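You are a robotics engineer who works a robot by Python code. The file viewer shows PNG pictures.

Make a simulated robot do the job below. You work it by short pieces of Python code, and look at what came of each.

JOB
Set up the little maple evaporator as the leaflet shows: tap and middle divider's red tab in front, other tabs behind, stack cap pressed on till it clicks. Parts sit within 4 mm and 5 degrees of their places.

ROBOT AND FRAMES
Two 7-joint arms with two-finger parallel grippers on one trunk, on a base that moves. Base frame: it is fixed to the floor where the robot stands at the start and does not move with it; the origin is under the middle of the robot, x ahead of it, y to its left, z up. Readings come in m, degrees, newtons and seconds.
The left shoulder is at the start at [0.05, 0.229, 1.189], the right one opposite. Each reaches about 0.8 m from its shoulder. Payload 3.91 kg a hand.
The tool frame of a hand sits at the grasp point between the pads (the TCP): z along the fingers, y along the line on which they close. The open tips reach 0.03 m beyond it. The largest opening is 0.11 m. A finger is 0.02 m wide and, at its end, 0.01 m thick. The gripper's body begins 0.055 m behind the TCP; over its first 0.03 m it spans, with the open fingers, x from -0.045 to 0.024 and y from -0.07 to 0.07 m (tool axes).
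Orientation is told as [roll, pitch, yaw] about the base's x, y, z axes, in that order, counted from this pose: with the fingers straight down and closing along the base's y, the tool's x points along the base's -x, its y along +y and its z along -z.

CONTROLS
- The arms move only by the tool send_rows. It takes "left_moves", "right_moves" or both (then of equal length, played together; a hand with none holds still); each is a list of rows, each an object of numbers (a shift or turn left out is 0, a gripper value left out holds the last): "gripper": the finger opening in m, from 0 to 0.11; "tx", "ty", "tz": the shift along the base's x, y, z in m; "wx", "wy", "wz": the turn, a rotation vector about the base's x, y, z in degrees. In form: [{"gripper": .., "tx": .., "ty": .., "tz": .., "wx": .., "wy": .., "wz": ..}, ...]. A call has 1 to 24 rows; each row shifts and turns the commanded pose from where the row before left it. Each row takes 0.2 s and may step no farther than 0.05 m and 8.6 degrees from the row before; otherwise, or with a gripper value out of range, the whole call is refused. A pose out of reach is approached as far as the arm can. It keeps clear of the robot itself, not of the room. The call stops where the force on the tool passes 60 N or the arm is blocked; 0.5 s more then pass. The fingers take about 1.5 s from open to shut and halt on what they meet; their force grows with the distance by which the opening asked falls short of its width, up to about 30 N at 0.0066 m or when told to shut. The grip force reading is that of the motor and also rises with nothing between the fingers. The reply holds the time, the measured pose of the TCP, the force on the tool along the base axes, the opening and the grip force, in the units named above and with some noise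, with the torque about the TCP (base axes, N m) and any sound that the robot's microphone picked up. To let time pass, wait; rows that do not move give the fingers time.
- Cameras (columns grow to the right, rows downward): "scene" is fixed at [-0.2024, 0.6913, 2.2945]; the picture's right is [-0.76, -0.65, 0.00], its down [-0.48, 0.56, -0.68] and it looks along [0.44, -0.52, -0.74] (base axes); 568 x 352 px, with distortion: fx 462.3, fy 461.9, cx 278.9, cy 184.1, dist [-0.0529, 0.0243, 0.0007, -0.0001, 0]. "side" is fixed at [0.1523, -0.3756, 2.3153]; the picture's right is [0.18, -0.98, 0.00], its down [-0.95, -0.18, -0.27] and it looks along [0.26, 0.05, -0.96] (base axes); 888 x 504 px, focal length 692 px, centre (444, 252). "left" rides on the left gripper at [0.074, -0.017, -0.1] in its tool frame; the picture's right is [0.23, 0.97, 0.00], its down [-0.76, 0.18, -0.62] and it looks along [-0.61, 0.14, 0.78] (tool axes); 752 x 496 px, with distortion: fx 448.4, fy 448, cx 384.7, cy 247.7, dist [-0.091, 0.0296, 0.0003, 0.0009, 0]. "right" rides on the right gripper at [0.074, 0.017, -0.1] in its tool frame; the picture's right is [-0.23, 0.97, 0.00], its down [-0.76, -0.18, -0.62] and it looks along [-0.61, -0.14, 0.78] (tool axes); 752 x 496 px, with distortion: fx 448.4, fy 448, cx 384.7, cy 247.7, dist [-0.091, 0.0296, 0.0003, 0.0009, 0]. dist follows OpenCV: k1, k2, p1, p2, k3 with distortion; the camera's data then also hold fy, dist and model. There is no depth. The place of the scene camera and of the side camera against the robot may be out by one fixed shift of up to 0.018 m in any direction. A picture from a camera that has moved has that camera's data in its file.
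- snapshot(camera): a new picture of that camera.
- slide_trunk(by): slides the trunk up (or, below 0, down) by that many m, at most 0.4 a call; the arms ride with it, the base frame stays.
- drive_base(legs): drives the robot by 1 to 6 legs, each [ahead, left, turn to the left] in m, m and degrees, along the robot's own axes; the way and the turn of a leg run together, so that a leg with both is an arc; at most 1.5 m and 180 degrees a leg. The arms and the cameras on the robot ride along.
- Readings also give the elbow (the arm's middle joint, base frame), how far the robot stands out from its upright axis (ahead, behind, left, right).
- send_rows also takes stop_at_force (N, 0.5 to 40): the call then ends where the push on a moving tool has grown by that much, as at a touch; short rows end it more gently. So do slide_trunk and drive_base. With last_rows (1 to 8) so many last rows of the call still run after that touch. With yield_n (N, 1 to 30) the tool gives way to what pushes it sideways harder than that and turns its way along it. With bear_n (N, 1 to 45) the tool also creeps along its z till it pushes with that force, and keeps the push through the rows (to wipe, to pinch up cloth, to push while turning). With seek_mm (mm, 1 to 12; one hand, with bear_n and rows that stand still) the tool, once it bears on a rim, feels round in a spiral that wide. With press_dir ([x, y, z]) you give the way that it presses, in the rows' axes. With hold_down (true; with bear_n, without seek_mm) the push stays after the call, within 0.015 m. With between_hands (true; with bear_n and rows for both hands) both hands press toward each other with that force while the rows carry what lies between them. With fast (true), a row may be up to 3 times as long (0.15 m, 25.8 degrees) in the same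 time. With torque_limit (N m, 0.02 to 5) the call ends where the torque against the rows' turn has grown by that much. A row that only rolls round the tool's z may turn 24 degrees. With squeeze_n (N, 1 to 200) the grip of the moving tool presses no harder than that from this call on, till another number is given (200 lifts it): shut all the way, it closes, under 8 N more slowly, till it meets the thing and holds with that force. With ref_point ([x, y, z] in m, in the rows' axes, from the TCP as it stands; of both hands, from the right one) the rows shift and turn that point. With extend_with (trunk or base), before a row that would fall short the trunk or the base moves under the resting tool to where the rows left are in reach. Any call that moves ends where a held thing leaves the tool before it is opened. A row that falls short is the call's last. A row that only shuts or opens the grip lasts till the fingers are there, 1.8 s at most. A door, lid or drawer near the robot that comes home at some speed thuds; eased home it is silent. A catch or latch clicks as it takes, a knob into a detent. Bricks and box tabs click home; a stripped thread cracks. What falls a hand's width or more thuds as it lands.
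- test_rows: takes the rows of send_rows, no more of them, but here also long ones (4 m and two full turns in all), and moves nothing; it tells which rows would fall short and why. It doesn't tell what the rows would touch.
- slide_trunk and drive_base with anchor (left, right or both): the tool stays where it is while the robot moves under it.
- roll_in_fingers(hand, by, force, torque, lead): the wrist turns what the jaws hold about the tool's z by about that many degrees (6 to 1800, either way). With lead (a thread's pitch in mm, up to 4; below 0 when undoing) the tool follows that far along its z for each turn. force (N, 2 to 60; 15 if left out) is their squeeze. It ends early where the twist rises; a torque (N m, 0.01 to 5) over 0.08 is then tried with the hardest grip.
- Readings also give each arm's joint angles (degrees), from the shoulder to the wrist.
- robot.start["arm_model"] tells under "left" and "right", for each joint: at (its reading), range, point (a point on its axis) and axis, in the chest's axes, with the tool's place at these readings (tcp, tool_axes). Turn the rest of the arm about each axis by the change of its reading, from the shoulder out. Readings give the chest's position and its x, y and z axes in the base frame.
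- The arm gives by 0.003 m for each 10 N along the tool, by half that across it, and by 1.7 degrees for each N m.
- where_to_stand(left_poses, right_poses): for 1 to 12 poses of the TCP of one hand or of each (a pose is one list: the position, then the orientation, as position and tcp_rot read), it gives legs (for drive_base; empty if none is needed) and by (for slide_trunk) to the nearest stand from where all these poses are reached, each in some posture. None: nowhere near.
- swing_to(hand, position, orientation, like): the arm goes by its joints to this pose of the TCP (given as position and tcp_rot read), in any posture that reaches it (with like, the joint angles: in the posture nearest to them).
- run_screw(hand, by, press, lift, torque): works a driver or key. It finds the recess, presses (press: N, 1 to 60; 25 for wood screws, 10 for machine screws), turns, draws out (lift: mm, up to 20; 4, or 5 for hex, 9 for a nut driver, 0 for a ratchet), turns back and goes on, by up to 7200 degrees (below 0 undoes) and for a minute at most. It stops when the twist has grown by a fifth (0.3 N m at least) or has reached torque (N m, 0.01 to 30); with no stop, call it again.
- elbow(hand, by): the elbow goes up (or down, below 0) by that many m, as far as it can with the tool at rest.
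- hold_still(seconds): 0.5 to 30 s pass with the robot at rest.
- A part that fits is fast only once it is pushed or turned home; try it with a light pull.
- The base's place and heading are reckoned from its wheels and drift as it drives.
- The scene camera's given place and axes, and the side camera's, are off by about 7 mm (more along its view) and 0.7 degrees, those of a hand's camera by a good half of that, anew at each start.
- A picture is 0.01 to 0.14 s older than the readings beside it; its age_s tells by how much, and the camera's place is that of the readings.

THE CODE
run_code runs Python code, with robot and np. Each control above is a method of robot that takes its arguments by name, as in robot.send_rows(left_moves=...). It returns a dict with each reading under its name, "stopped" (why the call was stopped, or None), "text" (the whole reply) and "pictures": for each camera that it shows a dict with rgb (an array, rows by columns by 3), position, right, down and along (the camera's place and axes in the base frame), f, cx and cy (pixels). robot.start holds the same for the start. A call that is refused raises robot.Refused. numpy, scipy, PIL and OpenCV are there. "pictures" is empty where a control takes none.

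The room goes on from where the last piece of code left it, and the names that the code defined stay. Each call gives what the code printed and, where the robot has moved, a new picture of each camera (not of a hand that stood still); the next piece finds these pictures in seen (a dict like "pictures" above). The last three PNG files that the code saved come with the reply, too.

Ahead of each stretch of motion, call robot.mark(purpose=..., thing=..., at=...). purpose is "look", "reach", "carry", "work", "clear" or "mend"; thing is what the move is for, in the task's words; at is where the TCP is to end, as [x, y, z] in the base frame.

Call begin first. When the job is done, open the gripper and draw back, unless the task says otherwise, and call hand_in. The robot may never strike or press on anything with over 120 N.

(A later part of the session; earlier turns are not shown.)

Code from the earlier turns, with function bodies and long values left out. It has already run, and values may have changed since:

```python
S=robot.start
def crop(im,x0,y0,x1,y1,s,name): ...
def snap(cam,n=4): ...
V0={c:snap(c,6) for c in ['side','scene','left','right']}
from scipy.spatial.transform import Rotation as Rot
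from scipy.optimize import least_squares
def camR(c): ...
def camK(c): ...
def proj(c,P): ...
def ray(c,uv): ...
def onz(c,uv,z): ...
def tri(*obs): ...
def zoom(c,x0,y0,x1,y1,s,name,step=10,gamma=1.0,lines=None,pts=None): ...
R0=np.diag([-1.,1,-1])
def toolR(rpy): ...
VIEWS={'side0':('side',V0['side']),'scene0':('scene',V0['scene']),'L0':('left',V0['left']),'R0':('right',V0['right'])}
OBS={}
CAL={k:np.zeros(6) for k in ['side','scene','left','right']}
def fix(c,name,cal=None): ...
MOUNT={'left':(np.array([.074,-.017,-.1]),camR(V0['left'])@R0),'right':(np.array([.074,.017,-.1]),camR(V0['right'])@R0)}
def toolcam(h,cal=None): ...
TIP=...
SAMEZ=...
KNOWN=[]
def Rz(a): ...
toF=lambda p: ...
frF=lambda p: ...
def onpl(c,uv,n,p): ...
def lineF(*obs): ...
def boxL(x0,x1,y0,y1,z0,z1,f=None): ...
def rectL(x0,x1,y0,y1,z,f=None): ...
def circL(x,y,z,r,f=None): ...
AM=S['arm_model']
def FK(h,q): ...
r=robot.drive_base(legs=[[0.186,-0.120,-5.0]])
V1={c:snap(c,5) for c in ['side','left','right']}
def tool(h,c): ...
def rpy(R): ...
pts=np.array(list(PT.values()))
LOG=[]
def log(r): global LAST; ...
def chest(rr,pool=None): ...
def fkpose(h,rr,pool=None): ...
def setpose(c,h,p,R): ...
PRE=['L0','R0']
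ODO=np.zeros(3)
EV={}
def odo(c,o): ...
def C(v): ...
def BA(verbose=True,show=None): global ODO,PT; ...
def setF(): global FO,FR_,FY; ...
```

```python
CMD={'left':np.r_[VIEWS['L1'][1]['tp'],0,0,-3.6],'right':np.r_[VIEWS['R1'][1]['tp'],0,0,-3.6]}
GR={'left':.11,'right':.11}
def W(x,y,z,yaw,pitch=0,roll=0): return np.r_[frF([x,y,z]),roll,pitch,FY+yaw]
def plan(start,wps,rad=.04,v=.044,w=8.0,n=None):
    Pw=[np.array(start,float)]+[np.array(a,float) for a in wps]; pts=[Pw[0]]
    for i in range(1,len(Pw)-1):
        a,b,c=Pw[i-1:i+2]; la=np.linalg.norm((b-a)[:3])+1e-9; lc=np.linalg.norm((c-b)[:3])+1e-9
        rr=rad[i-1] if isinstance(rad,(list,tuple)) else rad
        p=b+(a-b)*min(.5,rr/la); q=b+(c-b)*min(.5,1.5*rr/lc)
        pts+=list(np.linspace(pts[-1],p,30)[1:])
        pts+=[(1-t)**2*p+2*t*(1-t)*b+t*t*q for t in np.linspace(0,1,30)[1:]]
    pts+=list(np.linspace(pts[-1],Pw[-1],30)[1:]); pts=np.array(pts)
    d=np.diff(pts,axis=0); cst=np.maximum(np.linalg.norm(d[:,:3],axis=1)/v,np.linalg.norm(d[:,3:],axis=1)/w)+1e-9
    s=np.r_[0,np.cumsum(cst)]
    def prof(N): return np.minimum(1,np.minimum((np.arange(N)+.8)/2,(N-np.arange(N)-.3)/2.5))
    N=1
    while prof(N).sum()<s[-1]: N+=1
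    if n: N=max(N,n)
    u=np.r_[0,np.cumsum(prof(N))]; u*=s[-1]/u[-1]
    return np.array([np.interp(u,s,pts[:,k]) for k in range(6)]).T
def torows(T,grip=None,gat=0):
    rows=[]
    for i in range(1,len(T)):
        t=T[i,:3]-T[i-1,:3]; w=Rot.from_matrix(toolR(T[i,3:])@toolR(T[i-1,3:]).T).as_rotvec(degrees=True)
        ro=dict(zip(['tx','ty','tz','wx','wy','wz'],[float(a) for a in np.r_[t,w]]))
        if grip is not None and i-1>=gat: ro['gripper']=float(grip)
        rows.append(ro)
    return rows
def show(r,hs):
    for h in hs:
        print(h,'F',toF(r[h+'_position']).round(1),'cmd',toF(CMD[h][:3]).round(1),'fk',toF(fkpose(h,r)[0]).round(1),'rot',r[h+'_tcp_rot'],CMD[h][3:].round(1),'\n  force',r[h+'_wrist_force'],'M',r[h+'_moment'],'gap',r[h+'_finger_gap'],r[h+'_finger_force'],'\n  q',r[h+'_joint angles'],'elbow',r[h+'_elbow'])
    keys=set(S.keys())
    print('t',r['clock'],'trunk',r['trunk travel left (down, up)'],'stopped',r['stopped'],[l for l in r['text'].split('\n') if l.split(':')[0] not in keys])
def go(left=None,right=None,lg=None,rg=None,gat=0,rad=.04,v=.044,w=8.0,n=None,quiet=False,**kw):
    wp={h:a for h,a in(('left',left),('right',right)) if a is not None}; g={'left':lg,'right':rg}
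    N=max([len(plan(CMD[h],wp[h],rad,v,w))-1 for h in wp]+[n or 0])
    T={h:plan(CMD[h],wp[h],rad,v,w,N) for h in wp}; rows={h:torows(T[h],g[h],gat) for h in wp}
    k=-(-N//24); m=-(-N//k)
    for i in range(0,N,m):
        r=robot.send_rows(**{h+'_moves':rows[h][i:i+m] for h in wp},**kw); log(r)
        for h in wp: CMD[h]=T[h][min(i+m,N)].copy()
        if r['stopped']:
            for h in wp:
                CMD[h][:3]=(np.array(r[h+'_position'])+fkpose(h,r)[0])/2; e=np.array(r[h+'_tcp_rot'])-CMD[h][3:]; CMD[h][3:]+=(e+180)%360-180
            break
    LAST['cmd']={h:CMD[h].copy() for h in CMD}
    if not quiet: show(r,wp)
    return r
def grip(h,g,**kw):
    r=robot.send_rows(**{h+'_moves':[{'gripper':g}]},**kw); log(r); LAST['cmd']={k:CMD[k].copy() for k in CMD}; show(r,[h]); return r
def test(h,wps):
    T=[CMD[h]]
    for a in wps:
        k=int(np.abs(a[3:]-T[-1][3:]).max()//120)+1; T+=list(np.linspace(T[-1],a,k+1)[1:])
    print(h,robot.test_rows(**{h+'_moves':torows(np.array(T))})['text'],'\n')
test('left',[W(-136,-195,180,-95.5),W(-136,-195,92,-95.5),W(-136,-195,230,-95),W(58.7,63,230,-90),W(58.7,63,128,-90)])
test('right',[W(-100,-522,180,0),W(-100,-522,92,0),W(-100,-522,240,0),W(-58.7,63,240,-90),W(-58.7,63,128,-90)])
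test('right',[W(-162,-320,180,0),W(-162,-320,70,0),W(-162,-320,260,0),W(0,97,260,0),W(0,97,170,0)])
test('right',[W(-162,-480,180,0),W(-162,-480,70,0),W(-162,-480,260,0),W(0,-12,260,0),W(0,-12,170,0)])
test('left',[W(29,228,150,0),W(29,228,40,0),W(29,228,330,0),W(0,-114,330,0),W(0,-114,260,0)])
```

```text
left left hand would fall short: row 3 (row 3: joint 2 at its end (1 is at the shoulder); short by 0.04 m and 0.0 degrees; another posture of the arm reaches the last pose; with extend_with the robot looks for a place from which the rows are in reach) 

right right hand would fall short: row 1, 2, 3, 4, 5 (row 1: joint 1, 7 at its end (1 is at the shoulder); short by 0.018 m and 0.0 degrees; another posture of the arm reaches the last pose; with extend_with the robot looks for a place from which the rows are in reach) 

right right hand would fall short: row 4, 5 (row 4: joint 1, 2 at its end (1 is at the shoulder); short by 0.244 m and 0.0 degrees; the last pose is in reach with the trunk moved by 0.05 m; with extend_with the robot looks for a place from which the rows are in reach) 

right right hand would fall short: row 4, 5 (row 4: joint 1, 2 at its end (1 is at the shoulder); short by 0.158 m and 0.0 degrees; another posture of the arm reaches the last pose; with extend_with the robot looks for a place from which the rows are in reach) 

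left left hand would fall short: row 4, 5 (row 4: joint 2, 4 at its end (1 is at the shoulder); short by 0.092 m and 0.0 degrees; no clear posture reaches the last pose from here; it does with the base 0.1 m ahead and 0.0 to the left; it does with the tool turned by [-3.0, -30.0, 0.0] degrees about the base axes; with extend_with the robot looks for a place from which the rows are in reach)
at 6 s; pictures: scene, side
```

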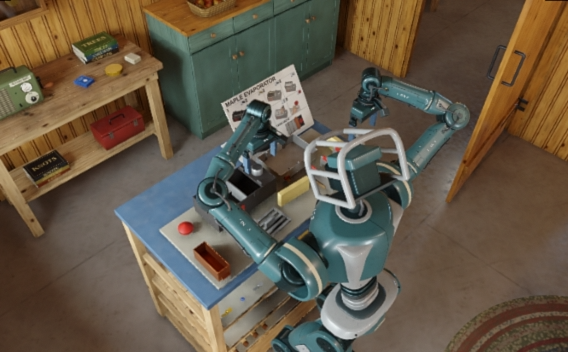

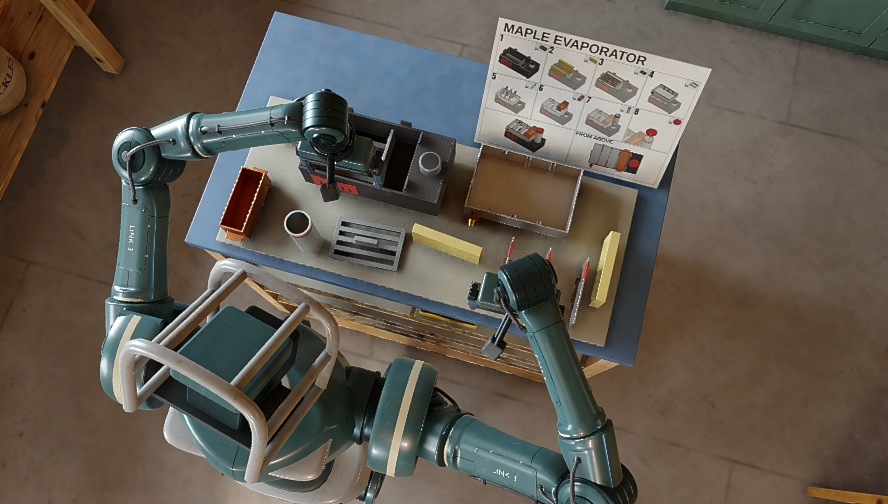

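```python
def FKf(h,q):
    m=AMn[h]; R=np.eye(3); t=np.zeros(3); pts=[]
    for i in range(7):
        p=m['p'][i]; pts.append(R@p+t); th=np.radians(q[i]-m['at'][i]); K=m['K'][i]
        Ri=np.eye(3)+np.sin(th)*K+(1-np.cos(th))*m['K2'][i]; t=R@(p-Ri@p)+t; R=R@Ri
    return R@m['tcp']+t,R@m['ax'],np.array(pts)
AMn={}
for h,m in AM.items():
    A=[np.array(a)/np.linalg.norm(a) for a in m['axis']]; K=[np.array([[0,-a[2],a[1]],[a[2],0,-a[0]],[-a[1],a[0],0]]) for a in A]
    AMn[h]=dict(p=np.array(m['point']),at=m['at'],K=K,K2=[k@k for k in K],tcp=np.array(m['tcp']),ax=np.array(m['tool_axes']).T,rg=np.array(m['range']))
def IK(h,pose,q0,dz=0,dy=0):
    c,R=chest(LAST); c=c+[0,0,dz]+FR_[:,1]*dy; p=R.T@(pose[:3]-c); Rt=R.T@toolR(pose[3:]); rg=AMn[h]['rg']
    def f(q):
        a,b,_=FKf(h,q); lim=np.maximum(0,25-np.minimum(q-rg[:,0],rg[:,1]-q))
        return np.r_[(a-p)*1000,(b-Rt).ravel()*200,(q-q0)*.002,lim*.01]
    s=least_squares(f,np.clip(q0,rg[:,0]+.1,rg[:,1]-.1),bounds=(rg[:,0],rg[:,1]),max_nfev=60)
    return s.x,np.linalg.norm(s.fun[:3]),toF(c+R@FKf(h,s.x)[2][3])
def seq(h,poses,q0,dz=0,dy=0):
    q=np.array(q0,float)
    for nm,p in poses:
        q,e,el=IK(h,p,q,dz,dy); print(f'  {nm:10s}',q.round(0),'err',e.round(1),'elbow',el.round(0))
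Lp=[('A pre',W(-136,-195,160,-95.5)),('A',W(-136,-195,92,-95.5)),('A up',W(-136,-100,220,-95)),('slot up',W(58.7,63,220,-90)),('slot',W(58.7,63,128,-90)),('grate',W(-171,-20,40,-86)),('grate pl',W(0,70,80,-90)),
 ('preh',W(-150,262,50,0)),('preh up',W(0,-45,230,0)),('preh pl',W(0,-45,170,0)),('stack',W(-201,100,140,0)),('stack up',W(0,-114,280,0)),('cap',W(29,228,40,0)),('cap up',W(0,-114,300,0))]
for dz in(0,.08): print('left',dz); seq('left',Lp,LAST['left_joint angles'],dz)
Rp=[('B pre',W(-100,-522,160,0)),('B',W(-100,-522,92,0)),('slot up',W(-58.7,63,220,-90)),('slot',W(-58.7,63,128,-90)),('pan',W(-47,-335,55,-90)),('pan up',W(-74,18,200,-90)),('pan pl',W(-74,18,154,-90)),('D1',W(-162,-320,70,0)),('D1 up',W(0,97,240,0)),('D1 pl',W(0,97,170,0)),('D3',W(-162,-480,70,0)),('stack',W(-201,100,140,0)),('stack up',W(0,-114,280,0))]
for dz in(0,.08):
  for q0 in([60,50,80,80,-112,-100,-30],[60,50,80,80,68,100,150]):
    print('right',dz); seq('right',Rp,q0,dz)
```

```text
left 0
  A pre      [ 95. -23. -90.  53.  94. -91. -21.] err 0.7 elbow [-236.   90.  343.]
  A          [ 84. -23. -90.  53.  84. -88. -21.] err 0.9 elbow [-236.   90.  292.]
  A up       [104.  -4. -91.  76. 104. -92. -17.] err 0.0 elbow [-216.  189.  396.]
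  slot up    [ 102.   -4. -103.   27.  108.  -95.  -61.] err 0.0 elbow [-213.  189.  380.]
  slot       [  94.   -1. -103.   33.  103.  -86.  -58.] err 0.0 elbow [-206.  205.  335.]
  grate      [  92.   10. -108.   98.   89.  -72.    1.] err 0.0 elbow [-208.  264.  323.]
  grate pl   [  91.   13. -103.   63.   97.  -79.  -41.] err 0.0 elbow [-210.  278.  323.]
  preh       [  93.   58. -109.  112.   85.  -74.   53.] err 0.0 elbow [-341.  479.  323.]
  preh up    [104. -10. -99.  38. 108. -94.  46.] err 0.0 elbow [-220.  157.  392.]
  preh pl    [ 97.  -8. -97.  43. 100. -90.  49.] err 0.0 elbow [-212.  168.  356.]
  stack      [100.  36. -99. 120.  95. -83.  83.] err 0.0 elbow [-260.  393.  363.]
  stack up   [107. -23. -90.  21. 101. -99.  43.] err 18.5 elbow [-246.   89.  400.]
  cap        [ 81.  28. -91.  58.  86. -82.  29.] err 0.0 elbow [-239.  356.  275.]
  cap up     [ 109.  -23.  -90.   20.  103. -101.   43.] err 21.8 elbow [-249.   89.  409.]
left 0.08
  A pre      [ 82. -23. -90.  52.  82. -88. -21.] err 1.2 elbow [-237.   90.  363.]
  A          [ 72. -23. -90.  50.  73. -84. -23.] err 4.7 elbow [-248.   89.  315.]
  A up       [ 91.  -3. -89.  78.  90. -91. -15.] err 0.0 elbow [-206.  192.  404.]
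  slot up    [ 91.  -1. -91.  33.  91. -91. -58.] err 0.0 elbow [-205.  207.  407.]
  slot       [ 82.  -3. -93.  28.  88. -82. -60.] err 0.0 elbow [-209.  193.  359.]
  grate      [  77.    9. -106.   91.   76.  -73.   -1.] err 0.0 elbow [-217.  262.  324.]
  grate pl   [ 80.  11. -98.  58.  87. -76. -43.] err 0.0 elbow [-214.  268.  343.]
  preh       [ 72.  56. -98. 105.  74. -72.  52.] err 0.0 elbow [-341.  472.  340.]
  preh up    [ 92.  -7. -90.  44.  92. -91.  50.] err 0.0 elbow [-210.  170.  413.]
  preh pl    [ 86.  -8. -92.  43.  88. -86.  49.] err 0.0 elbow [-210.  169.  380.]
  stack      [ 83.  36. -96. 119.  80. -84.  83.] err 0.0 elbow [-259.  393.  364.]
  stack up   [ 98. -23. -90.  23.  96. -94.  44.] err 9.5 elbow [-237.   90.  438.]
  cap        [ 73.  24. -91.  50.  83. -74.  26.] err 0.0 elbow [-239.  335.  315.]
  cap up     [100. -23. -90.  22.  97. -96.  44.] err 11.1 elbow [-239.   90.  449.]
right 0
  B pre      [  82.   -1.   75.   79.  -79. -103.  -75.] err 0.0 elbow [-196. -244.  285.]
  B          [ 82.  -2.  87.  79. -81. -91. -75.] err 0.0 elbow [-197. -237.  278.]
  slot up    [ 101.  -23.  147.    2. -134. -105.  115.] err 82.2 elbow [-220. -117.  359.]
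  slot       [  90.  -23.  147.    2. -138.  -96.  114.] err 85.9 elbow [-217. -117.  304.]
  pan        [ 109.  -18.  133.   86. -115.  -56.   38.] err 0.0 elbow [-219. -146.  404.]
  pan up     [  99.  -23.  147.    2. -138. -107.  114.] err 86.7 elbow [-218. -117.  348.]
  pan pl     [  93.  -23.  147.    2. -140. -102.  114.] err 88.9 elbow [-217. -117.  320.]
  D1         [  79.   14.   57.    2.  -55. -104.  -15.] err 174.7 elbow [-209. -321.  274.]
  D1 up      [102. -23. -90.  17.  98. -99.  42.] err 3.3 elbow [-236.  -89.  378.]
  D1 pl      [ 95. -20. -94.  24.  98. -92.  45.] err 0.0 elbow [-225. -102.  346.]
  D3         [  90.   85. -101.   99.   88.  -79.   16.] err 0.0 elbow [-451. -541.  316.]
  stack      [ 95.  -1. -93.  92.  95. -86.  95.] err 0.0 elbow [-197. -200.  347.]
  stack up   [ 113.   19. -103.   63.  112.  -95.   45.] err 0.0 elbow [-225. -310.  435.]
right 0
  B pre      [ 90.  -2.  84.  79.  91.  96. 104.] err 0.0 elbow [-194. -238.  321.]
  B          [ 83.  -2.  88.  79.  97.  90. 105.] err 0.0 elbow [-196. -237.  284.]
  slot up    [131. -23. 147. 110.  94.  72. 172.] err 256.9 elbow [-277. -119.  496.]
  slot       [116. -23. 147. 102. 101.  69. 172.] err 245.2 elbow [-240. -118.  433.]
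  pan        [118. -11. 147. 108.  95.  35. 172.] err 51.6 elbow [-228. -179.  451.]
  pan up     [132. -23. 147. 116.  93.  69. 172.] err 230.0 elbow [-280. -119.  501.]
  pan pl     [125. -23. 147. 112.  97.  68. 172.] err 225.2 elbow [-259. -118.  471.]
  D1         [123. -22. 143. 116.  72.  45. 110.] err 0.0 elbow [-255. -123.  467.]
  D1 up      [109. -23. 147.  22.  53.  92. 172.] err 109.9 elbow [-228. -118.  401.]
  D1 pl      [101. -23. 147.  21.  53.  86. 172.] err 106.1 elbow [-220. -117.  361.]
  D3         [113.  -1. 126.  99.  68.  53.  98.] err 0.0 elbow [-215. -240.  433.]
  stack      [ 92. -23. 147.  13.  53. 100. 172.] err 209.5 elbow [-217. -117.  314.]
  stack up   [127. -23. 147.  50.  41.  90. 172.] err 30.5 elbow [-265. -118.  480.]
right 0.08
  B pre      [  69.    0.   72.   78.  -66. -102.  -71.] err 0.0 elbow [-212. -248.  296.]
  B          [ 67.  -1.  82.  75. -66. -91. -71.] err 0.0 elbow [-217. -245.  283.]
  slot up    [  92.  -23.  147.    2. -138.  -97.  114.] err 86.0 elbow [-217. -117.  391.]
  slot       [  81.  -23.  147.    2. -142.  -87.  113.] err 80.8 elbow [-224. -117.  338.]
  pan        [  98.  -16.  134.   80. -108.  -51.   37.] err 0.0 elbow [-205. -157.  428.]
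  pan up     [  89.  -23.  147.    2. -142.  -98.  114.] err 88.7 elbow [-218. -117.  379.]
  pan pl     [  84.  -23.  147.    2. -144.  -93.  113.] err 85.8 elbow [-221. -117.  352.]
  D1         [ 69.  13.  61.   2. -55. -93. -15.] err 159.1 elbow [-221. -318.  302.]
  D1 up      [ 89. -21. -71.  24.  72. -97.  45.] err 0.0 elbow [-224. -101.  401.]
  D1 pl      [ 84. -20. -82.  24.  78. -89.  45.] err 0.0 elbow [-226. -102.  371.]
  D3         [ 69.  81. -92.  95.  85. -68.  16.] err 0.0 elbow [-434. -537.  375.]
  stack      [ 78.  -1. -91.  91.  78. -89.  94.] err 0.0 elbow [-202. -201.  337.]
  stack up   [101.  22. -95.  70.  99. -93.  49.] err 0.0 elbow [-212. -327.  453.]
right 0.08
  B pre      [ 81.  -2.  87.  78. 100.  91. 105.] err 0.0 elbow [-198. -238.  350.]
  B          [ 75.  -1.  92.  75. 104.  84. 107.] err 0.0 elbow [-204. -242.  320.]
  slot up    [118. -23. 147. 103. 100.  69. 172.] err 247.1 elbow [-244. -118.  522.]
  slot       [102. -23. 147.  90. 109.  63. 172.] err 228.8 elbow [-220. -117.  442.]
  pan        [106. -11. 147. 100. 101.  34. 172.] err 43.8 elbow [-207. -180.  470.]
  pan up     [119. -23. 147. 109. 100.  67. 172.] err 221.0 elbow [-246. -118.  526.]
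  pan pl     [111. -23. 147. 103. 104.  64. 172.] err 214.0 elbow [-231. -118.  489.]
  D1         [108. -23. 141. 111.  88.  44. 102.] err 0.0 elbow [-226. -119.  475.]
  D1 up      [100. -23. 147.  21.  53.  85. 172.] err 105.4 elbow [-219. -117.  436.]
  D1 pl      [ 92. -23. 147.  20.  53.  78. 172.] err 98.8 elbow [-217. -117.  395.]
  D3         [ 98.  -2. 126.  95.  83.  54.  93.] err 0.0 elbow [-195. -236.  433.]
  stack      [ 79. -23. 147.  11.  52.  89. 172.] err 192.1 elbow [-226. -117.  330.]
  stack up   [118. -23. 147.  51.  43.  83. 172.] err 40.2 elbow [-245. -118.  524.]
at 6 s; pictures: none, as the robot has not moved
```

```python
def view(h,name,n=4):
    c=snap(h,n); rr=LAST
    pf,Rf=fkpose(h,rr); pc,Rc=tool(h,c); pr=np.array(rr[h+'_position']); Rr=toolR(rr[h+'_tcp_rot'])
    p=(2*pf+pc+pr)/4; R=Rot.from_matrix([Rf,Rr,Rr,Rc]).mean().as_matrix()
    VIEWS[name]=(h,setpose(c,h,p,R)); print(name,'read',toF(pr).round(1),'cam',toF(pc).round(1),'fk',toF(pf).round(1),'rpy',rpy(Rr).round(2),rpy(Rc).round(2),rpy(Rf).round(2))
    return C(name)
a=toF(np.mean([PT[k] for k in('aBL','aBR','aFL','aFR')],0)); d=toF(PT['aBL'])+toF(PT['aFL'])-toF(PT['aBR'])-toF(PT['aFR']); ya=np.degrees(np.arctan2(-d[0],d[1])); d/=np.linalg.norm(d)
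gA=a-4.5*d; print(a,ya,gA)
test('left',[W(gA[0],gA[1],145,ya-90),W(gA[0],gA[1],92,ya-90),W(gA[0],gA[1]+5,150,ya-90),W(gA[0],gA[1]+40,235,-93),W(58.7,65,230,-90),W(58.7,65,128,-90)])
robot.mark(purpose='reach',thing='first fire brick',at=frF([gA[0],gA[1],92]).tolist())
r=go(left=[W(gA[0],gA[1],145,ya-90)],lg=.05)
c=view('left','L2')
zoom(c,200,0,600,330,4,'a.png',gamma=0.8,pts=np.array(list(PT.values())))
```

```text
[-135.4745 -189.0587   70.538 ] -5.447287059265581 [-135.9017 -193.5384   70.5395]
left every row is in reach 

left F [-135.5 -192.6  142.2] cmd [-135.9 -193.5  145. ] fk [-133.4 -192.4  141.4] rot [0.1, 0.0, -100.4] [   0.     0.  -100.5] 
  force [0.3, 0.0, -0.4] M [0.01, -0.06, -0.02] gap 0.0506 0.0 
  q [92.6, -22.8, -91.4, 52.8, 93.3, -89.5, -21.3] elbow [0.4639, -0.0216, 1.2024]
t 9.5 trunk [-0.409, 0.094] stopped None ["left joints allow a turn about the tool's z of: [150.0, -190.0]", 'stops so far: 1']
L2 read [-135.5 -192.6  142.2] cam [-135.  -192.9  143. ] fk [-133.4 -192.4  141.4] rpy [   0.1    0.  -100.4] [   0.05   -0.06 -100.51] [   0.07   -0.01 -100.47]
at 9 s; pictures: scene, left, side, a.png
```

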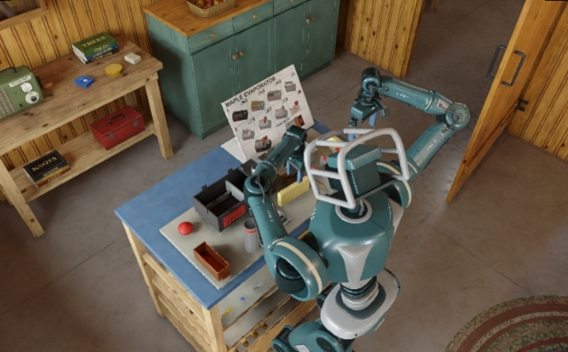

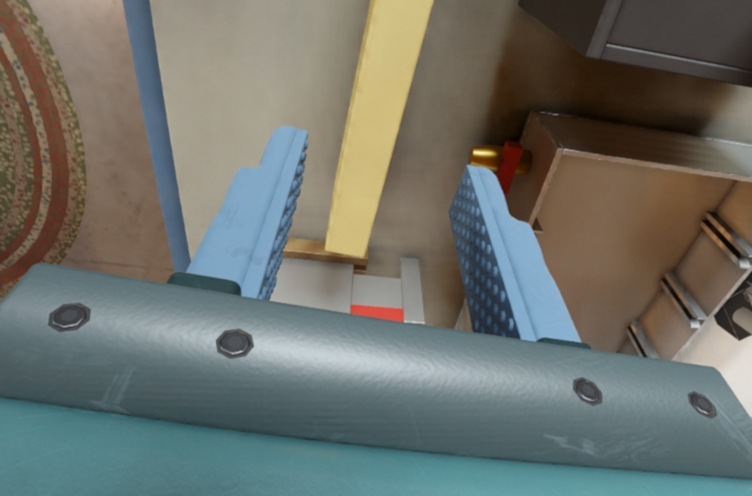

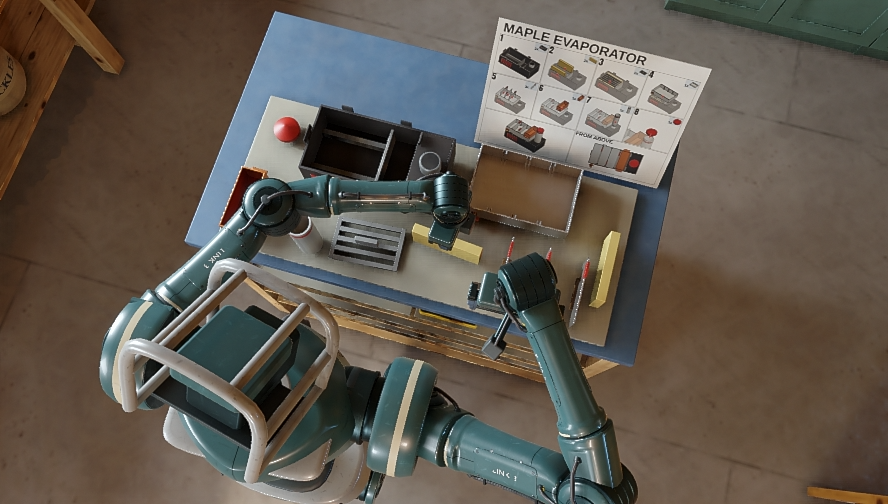

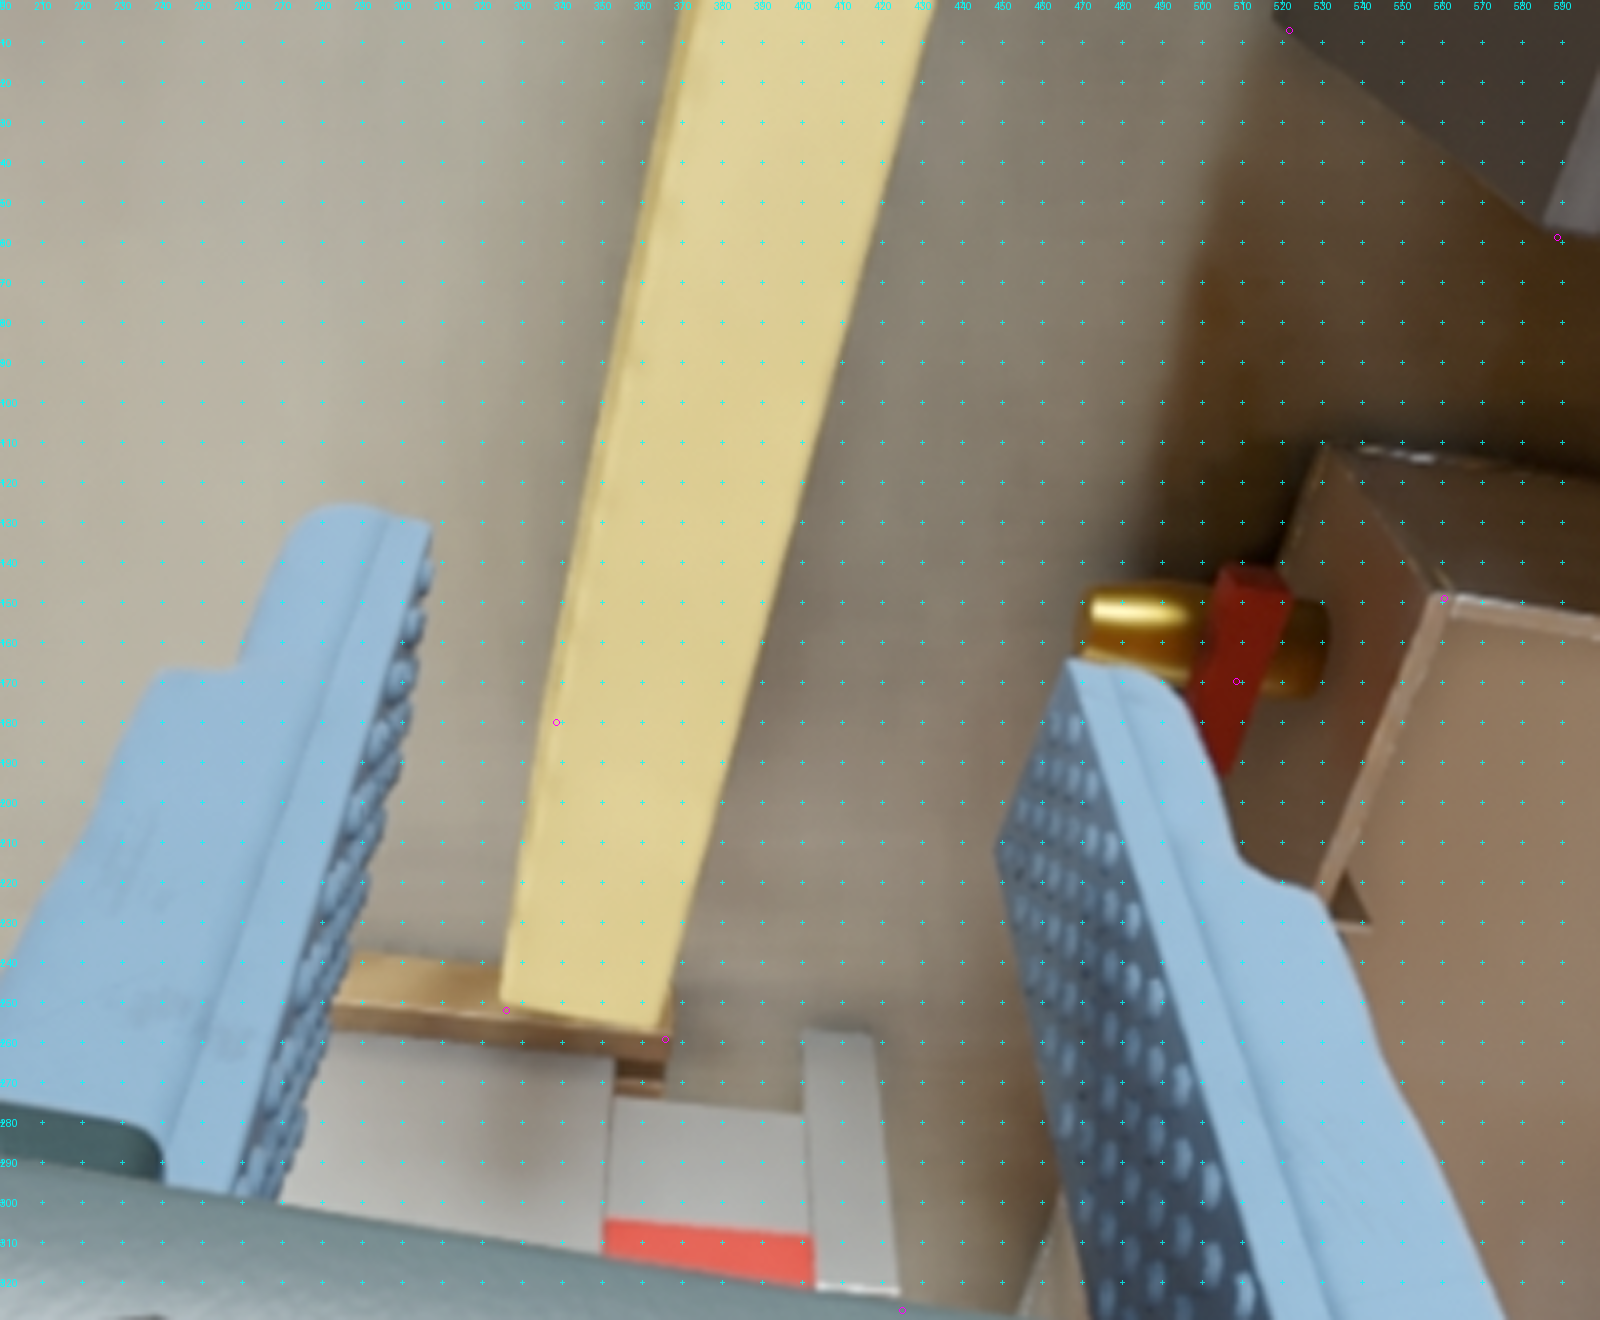

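```python
OBS['L2']=dict(aFR=(325.3,249.7),aBR=(364,256.5),fbFR=(585,56.5),fbFRb=(518,6),pFL=(558,147),d1B=(424.5,322.5))
TIP['left']+=[([.01,-.0253,.03],(307.5,130.5)),([.01,.0253,.03],(466,164)),([-.01,.0253,.03],(448,212.5))]
BA(show=['matFL','fbFL','fbFR','aBL','aBR','aFR','aFL','pFL','col'])
def vtool(v):
    h,c=VIEWS[v]; return tool(h,fix(c,h,EV.get(v,np.zeros(6))))
print(toF(vtool('L2')[0]))
c=C('L2')
print(toF(onz(c,[(433.5,0),(364,256.5),(374,0),(325.3,249.7)],PT['aBR'][2])))
zoom(c,500,0,752,380,4,'a.png',gamma=0.7,pts=np.array(list(PT.values())))
```

```text
side0 rms 0.28 {} [0.]
L0 rms 0.22 {} [-0.   0.1 -0.2 -0.1 -0.   0.2]
R0 rms 0.28 {} [ 0.  -0.   0.1 -0.   0.2 -0.1]
scene0 rms 0.33 {'gFR': (1.1, -0.4)} [0.]
L1 rms 0.15 {} [ 0.  -0.3  0.4  0.4  0.1 -0.2]
R1 rms 0.18 {} [-0.  -0.1 -0.2  0.2 -0.1  0.1]
L2 rms 0.17 {} [ 0.2  0.4 -0.3 -0.4  0.3  0.1]
left tips [[0.5, -0.5], [-0.4, 1.8], [0.5, -1.4], [-1.3, 0.9], [1.9, -0.5], [-0.6, -0.9], [-1.7, 0.4]]
right tips [[0.4, -0.4], [0.6, 0.8], [-0.5, -0.9], [-0.3, 1.2]]
side [-0.1427 15.5829 -0.3167] [ 0.0462 -0.0751 -0.0832]
scene [7.0568 6.9223 3.8296] [ 0.0947  0.5563 -0.1102]
left [-0.6794  2.3452  2.5237] [-0.0794  0.3831  0.1883]
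right [ 0.7927 -0.2221  4.2792] [ 0.0018  0.2711 -0.1006]
odo [0.0009 0.0002 0.001 ] F [ 0.6912 -0.1312  0.8671] -5.075755134205121
matFL [0.4685 0.1917 0.8671] [-250.4  301.9    0. ] [1.3 1.3 1.6]
fbFL [0.63   0.0252 0.9663] [-74.8 150.4  99.2] [1.  0.9 1.4]
fbFR [ 0.6034 -0.2744  0.9661] [ -74.8 -150.4   99. ] [0.7 0.6 1.4]
aBL [ 0.563  -0.2356  0.9375] [-118.5 -115.3   70.5] [0.6 0.6 1.2]
aBR [ 0.5357 -0.3831  0.9376] [-132.7 -264.7   70.5] [0.6 0.7 1.1]
aFR [ 0.5163 -0.3796  0.9374] [-152.2 -262.9   70.3] [0.6 0.7 1.1]
aFL [ 0.5434 -0.2326  0.9375] [-138.3 -114.1   70.5] [0.7 0.6 1.2]
pFL [ 0.6265 -0.3291  0.9159] [ -47.  -202.8   48.9] [0.8 0.8 1.5]
col [ 0.681  -0.245   0.9934] [  -0.1 -114.2  126.3] [1.5 0.9 2.4]
[-133.5259 -193.0969  143.4572]
[[-121.6463 -145.9434   70.5074]
 [-132.7226 -264.669    70.5074]
 [-142.1616 -148.8101   70.5074]
 [-152.1787 -262.7983   70.5074]]
at 9 s; pictures: a.png
```

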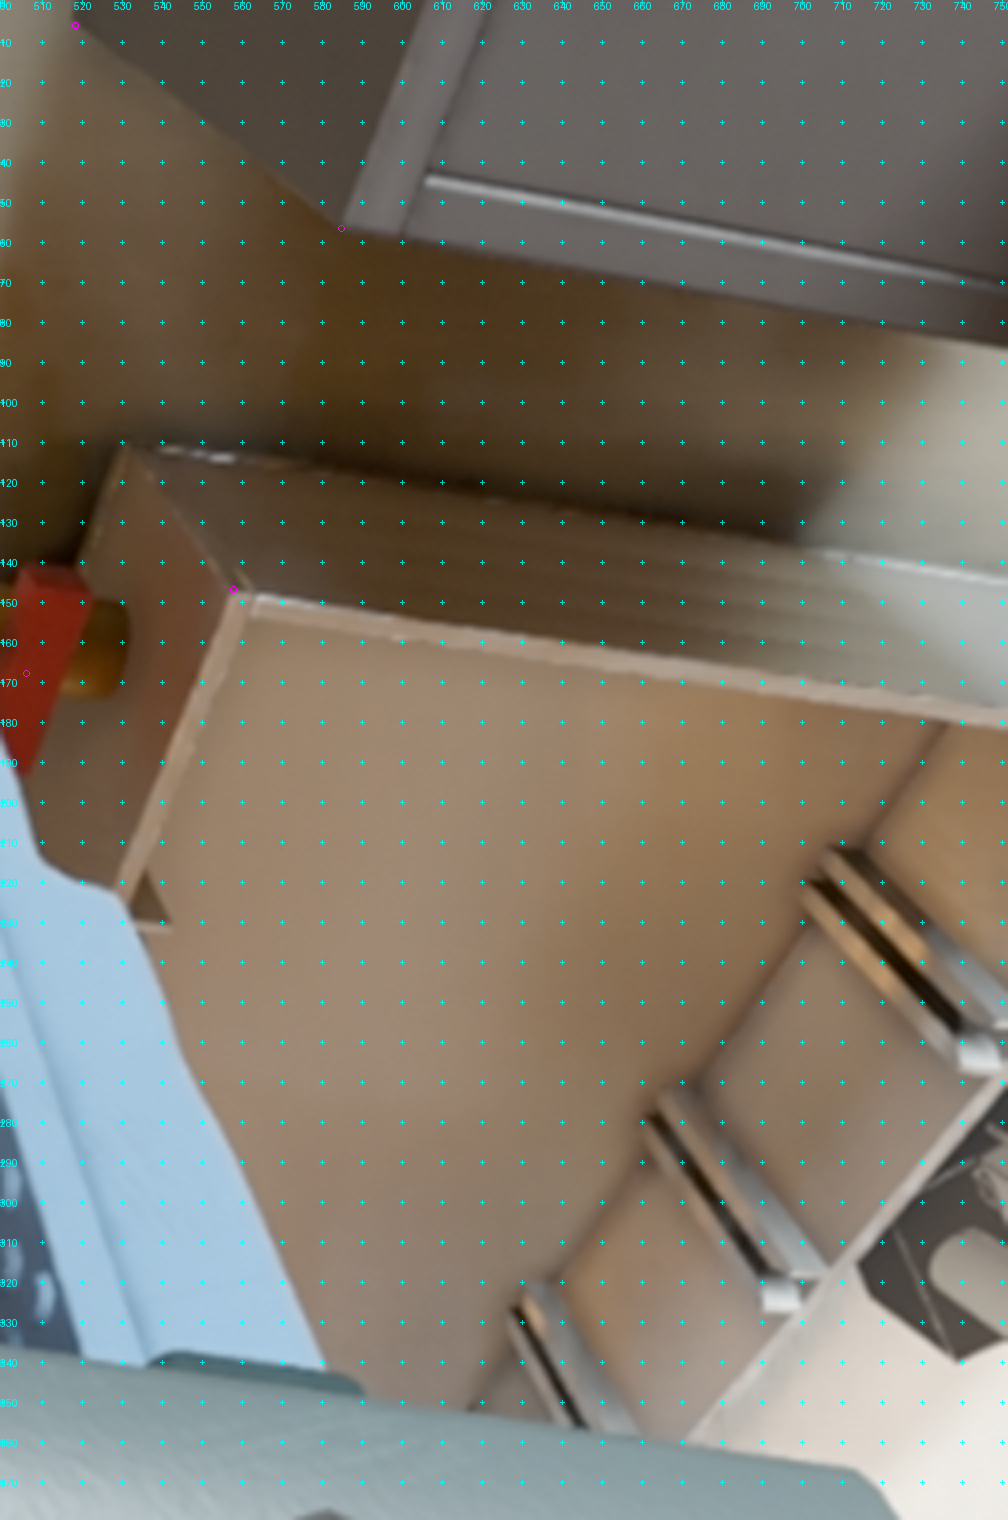

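```python
CMD['left'][:3]=vtool('L2')[0]
robot.mark(purpose='reach',thing='first fire brick',at=frF([-135.9,-193.7,92.5]).tolist())
r=go(left=[W(-135.9,-193.7,92.5,-95.42)],v=.03)
r=grip('left',0.0)
c=view('left','L3')
def partf(o,yaw): return lambda p:frF(np.array(o)+np.array(p,float)@Rz(yaw).T)
zoom(c,200,0,600,330,3,'a.png',gamma=0.8,step=20,lines=boxL(-10,10,-75,75,0,70.4,partf([-135.45,-189.25,0],-5.42)))
```

```text
left F [-135.6 -194.8   93.8] cmd [-135.9 -193.7   92.5] fk [-135.2 -193.7   92.5] rot [0.1, 0.0, -100.4] [   0.     0.  -100.5] 
  force [0.4, -0.7, 0.5] M [0.01, 0.0, 0.0] gap 0.0506 0.1 
  q [87.0, -23.1, -94.6, 52.6, 89.8, -85.6, -21.0] elbow [0.4626, -0.0216, 1.171]
t 10.5 trunk [-0.409, 0.094] stopped None ["left joints allow a turn about the tool's z of: [150.0, -190.0]", 'stops so far: 1']
left F [-136.7 -194.    93.4] cmd [-135.9 -193.7   92.5] fk [-135.9 -193.8   93. ] rot [0.1, 0.0, -100.4] [   0.     0.  -100.5] 
  force [0.5, 0.6, 0.4] M [-0.01, 0.04, 0.02] gap 0.0 18.8 
  q [87.0, -23.0, -94.5, 52.9, 89.7, -85.6, -20.8] elbow [0.4626, -0.0216, 1.171]
t 11.5 trunk [-0.409, 0.094] stopped None ['left_mean force: [0.11, 0.01, -0.15]', 'right_mean force: [0.05, 0.02, 0.05]', "left joints allow a turn about the tool's z of: [150.0, -190.0]", 'stops so far: 1']
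L3 read [-136.7 -194.    93.4] cam [-136.8 -195.    94.1] fk [-135.9 -193.8   93. ] rpy [   0.1    0.  -100.4] [  -0.03   -0.01 -100.34] [   0.12   -0.04 -100.43]
at 12 s; pictures: scene, left, side, a.png
```

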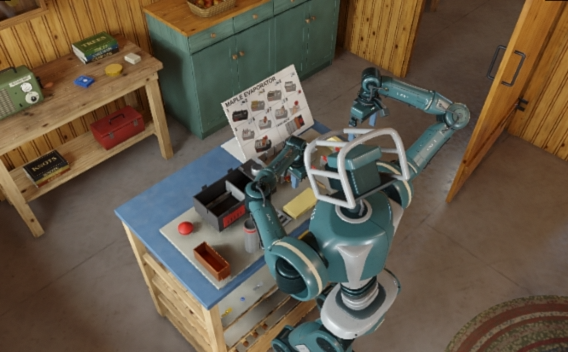

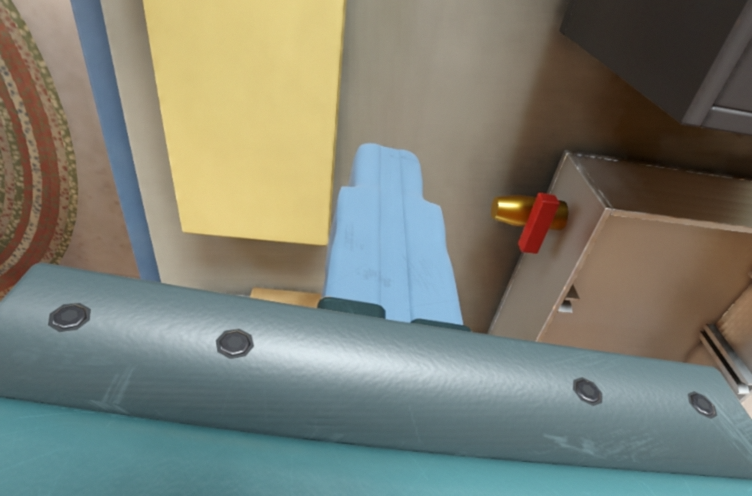

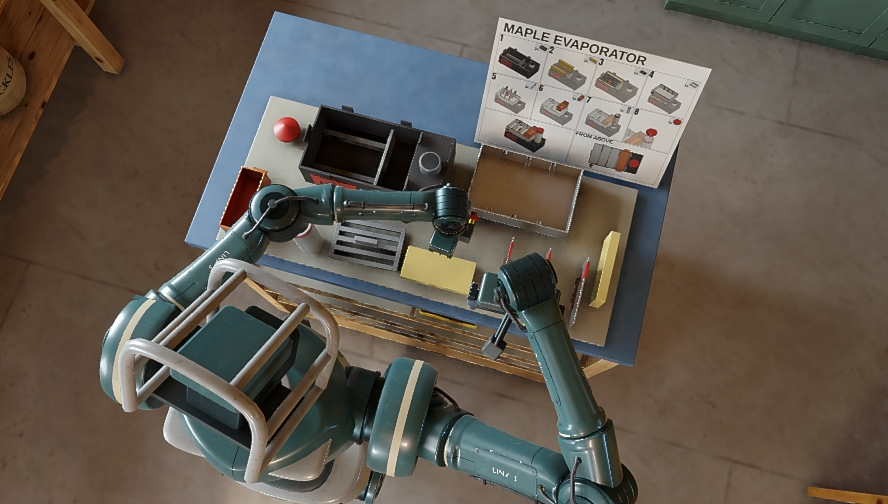

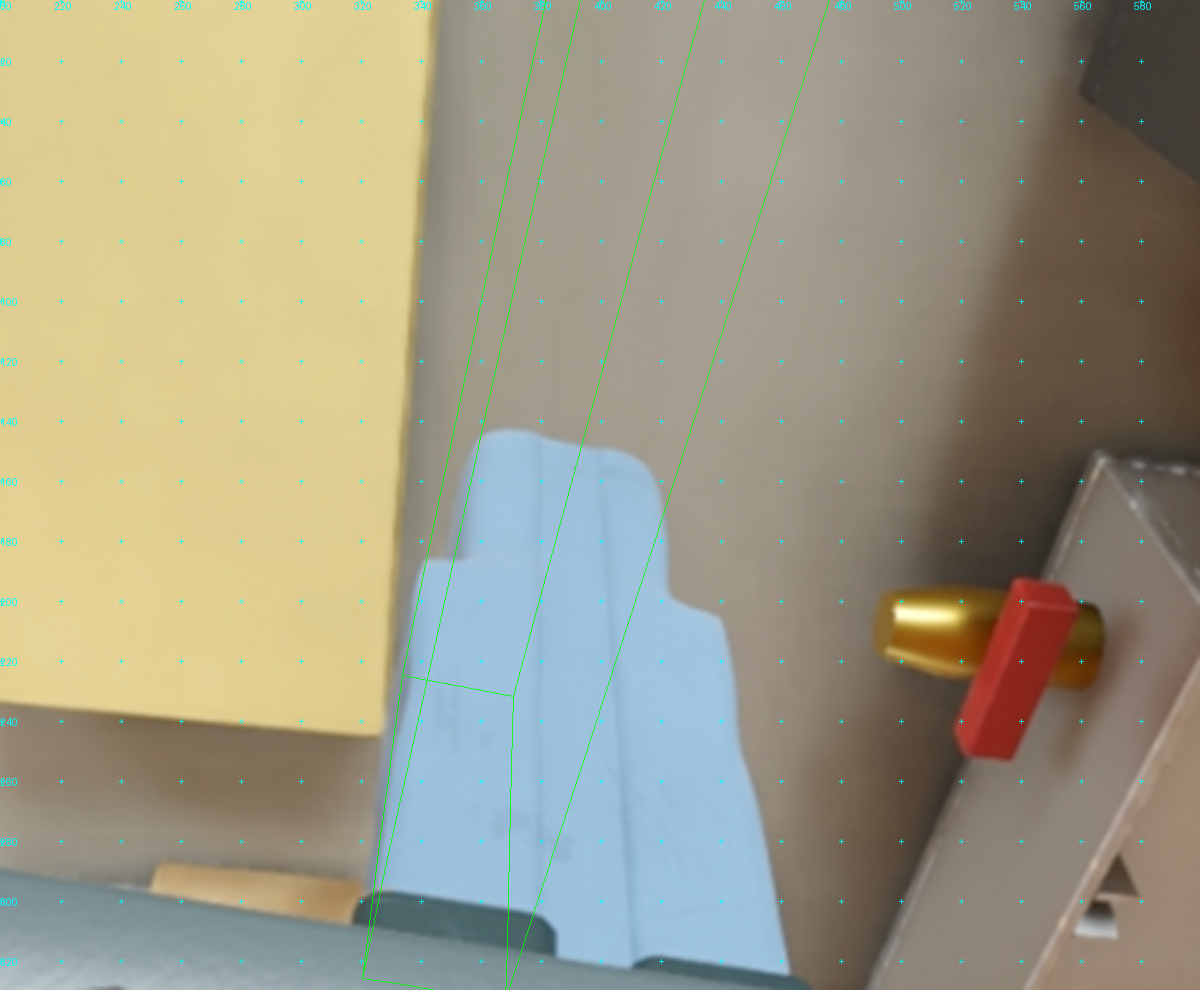

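```python
print(r['pictures'].keys())
cr=view('right','R2'); VIEWS['side2']=('side',snap('side',4)); VIEWS['scene2']=('scene',snap('scene',4))
def toolf(v):
    p,R=vtool(v); return lambda a:p+np.array(a,float)/1000@R.T
fl=boxL(-10,10,-10,10,-40,30,toolf('L3'))
zoom(cr,420,20,752,260,5,'a.png',gamma=0.8,lines=fl)
zoom(C('side2'),380,190,520,310,10,'b.png',gamma=0.8,lines=fl)
zoom(C('L3'),440,0,752,330,4,'c.png',gamma=0.7,pts=np.array(list(PT.values())))
print(toF(onz(C('L3'),[(181,232),(328,245),(143,0),(345,0)],FO[2]+.02)))
```

```text
dict_keys([])
R2 read [-306.7 -339.4  393.3] cam [-307.2 -340.5  393.4] fk [-306.5 -338.8  392.6] rpy [ 0.   0.  -3.6] [ 0.04  0.15 -3.62] [-0.02  0.11 -3.61]
[[-225.6571 -262.2943   20.    ]
 [-153.8439 -260.9972   20.    ]
 [-226.0272 -159.3239   20.    ]
 [-155.0654 -151.2183   20.    ]]
at 12 s; pictures: a.png, b.png, c.png
```

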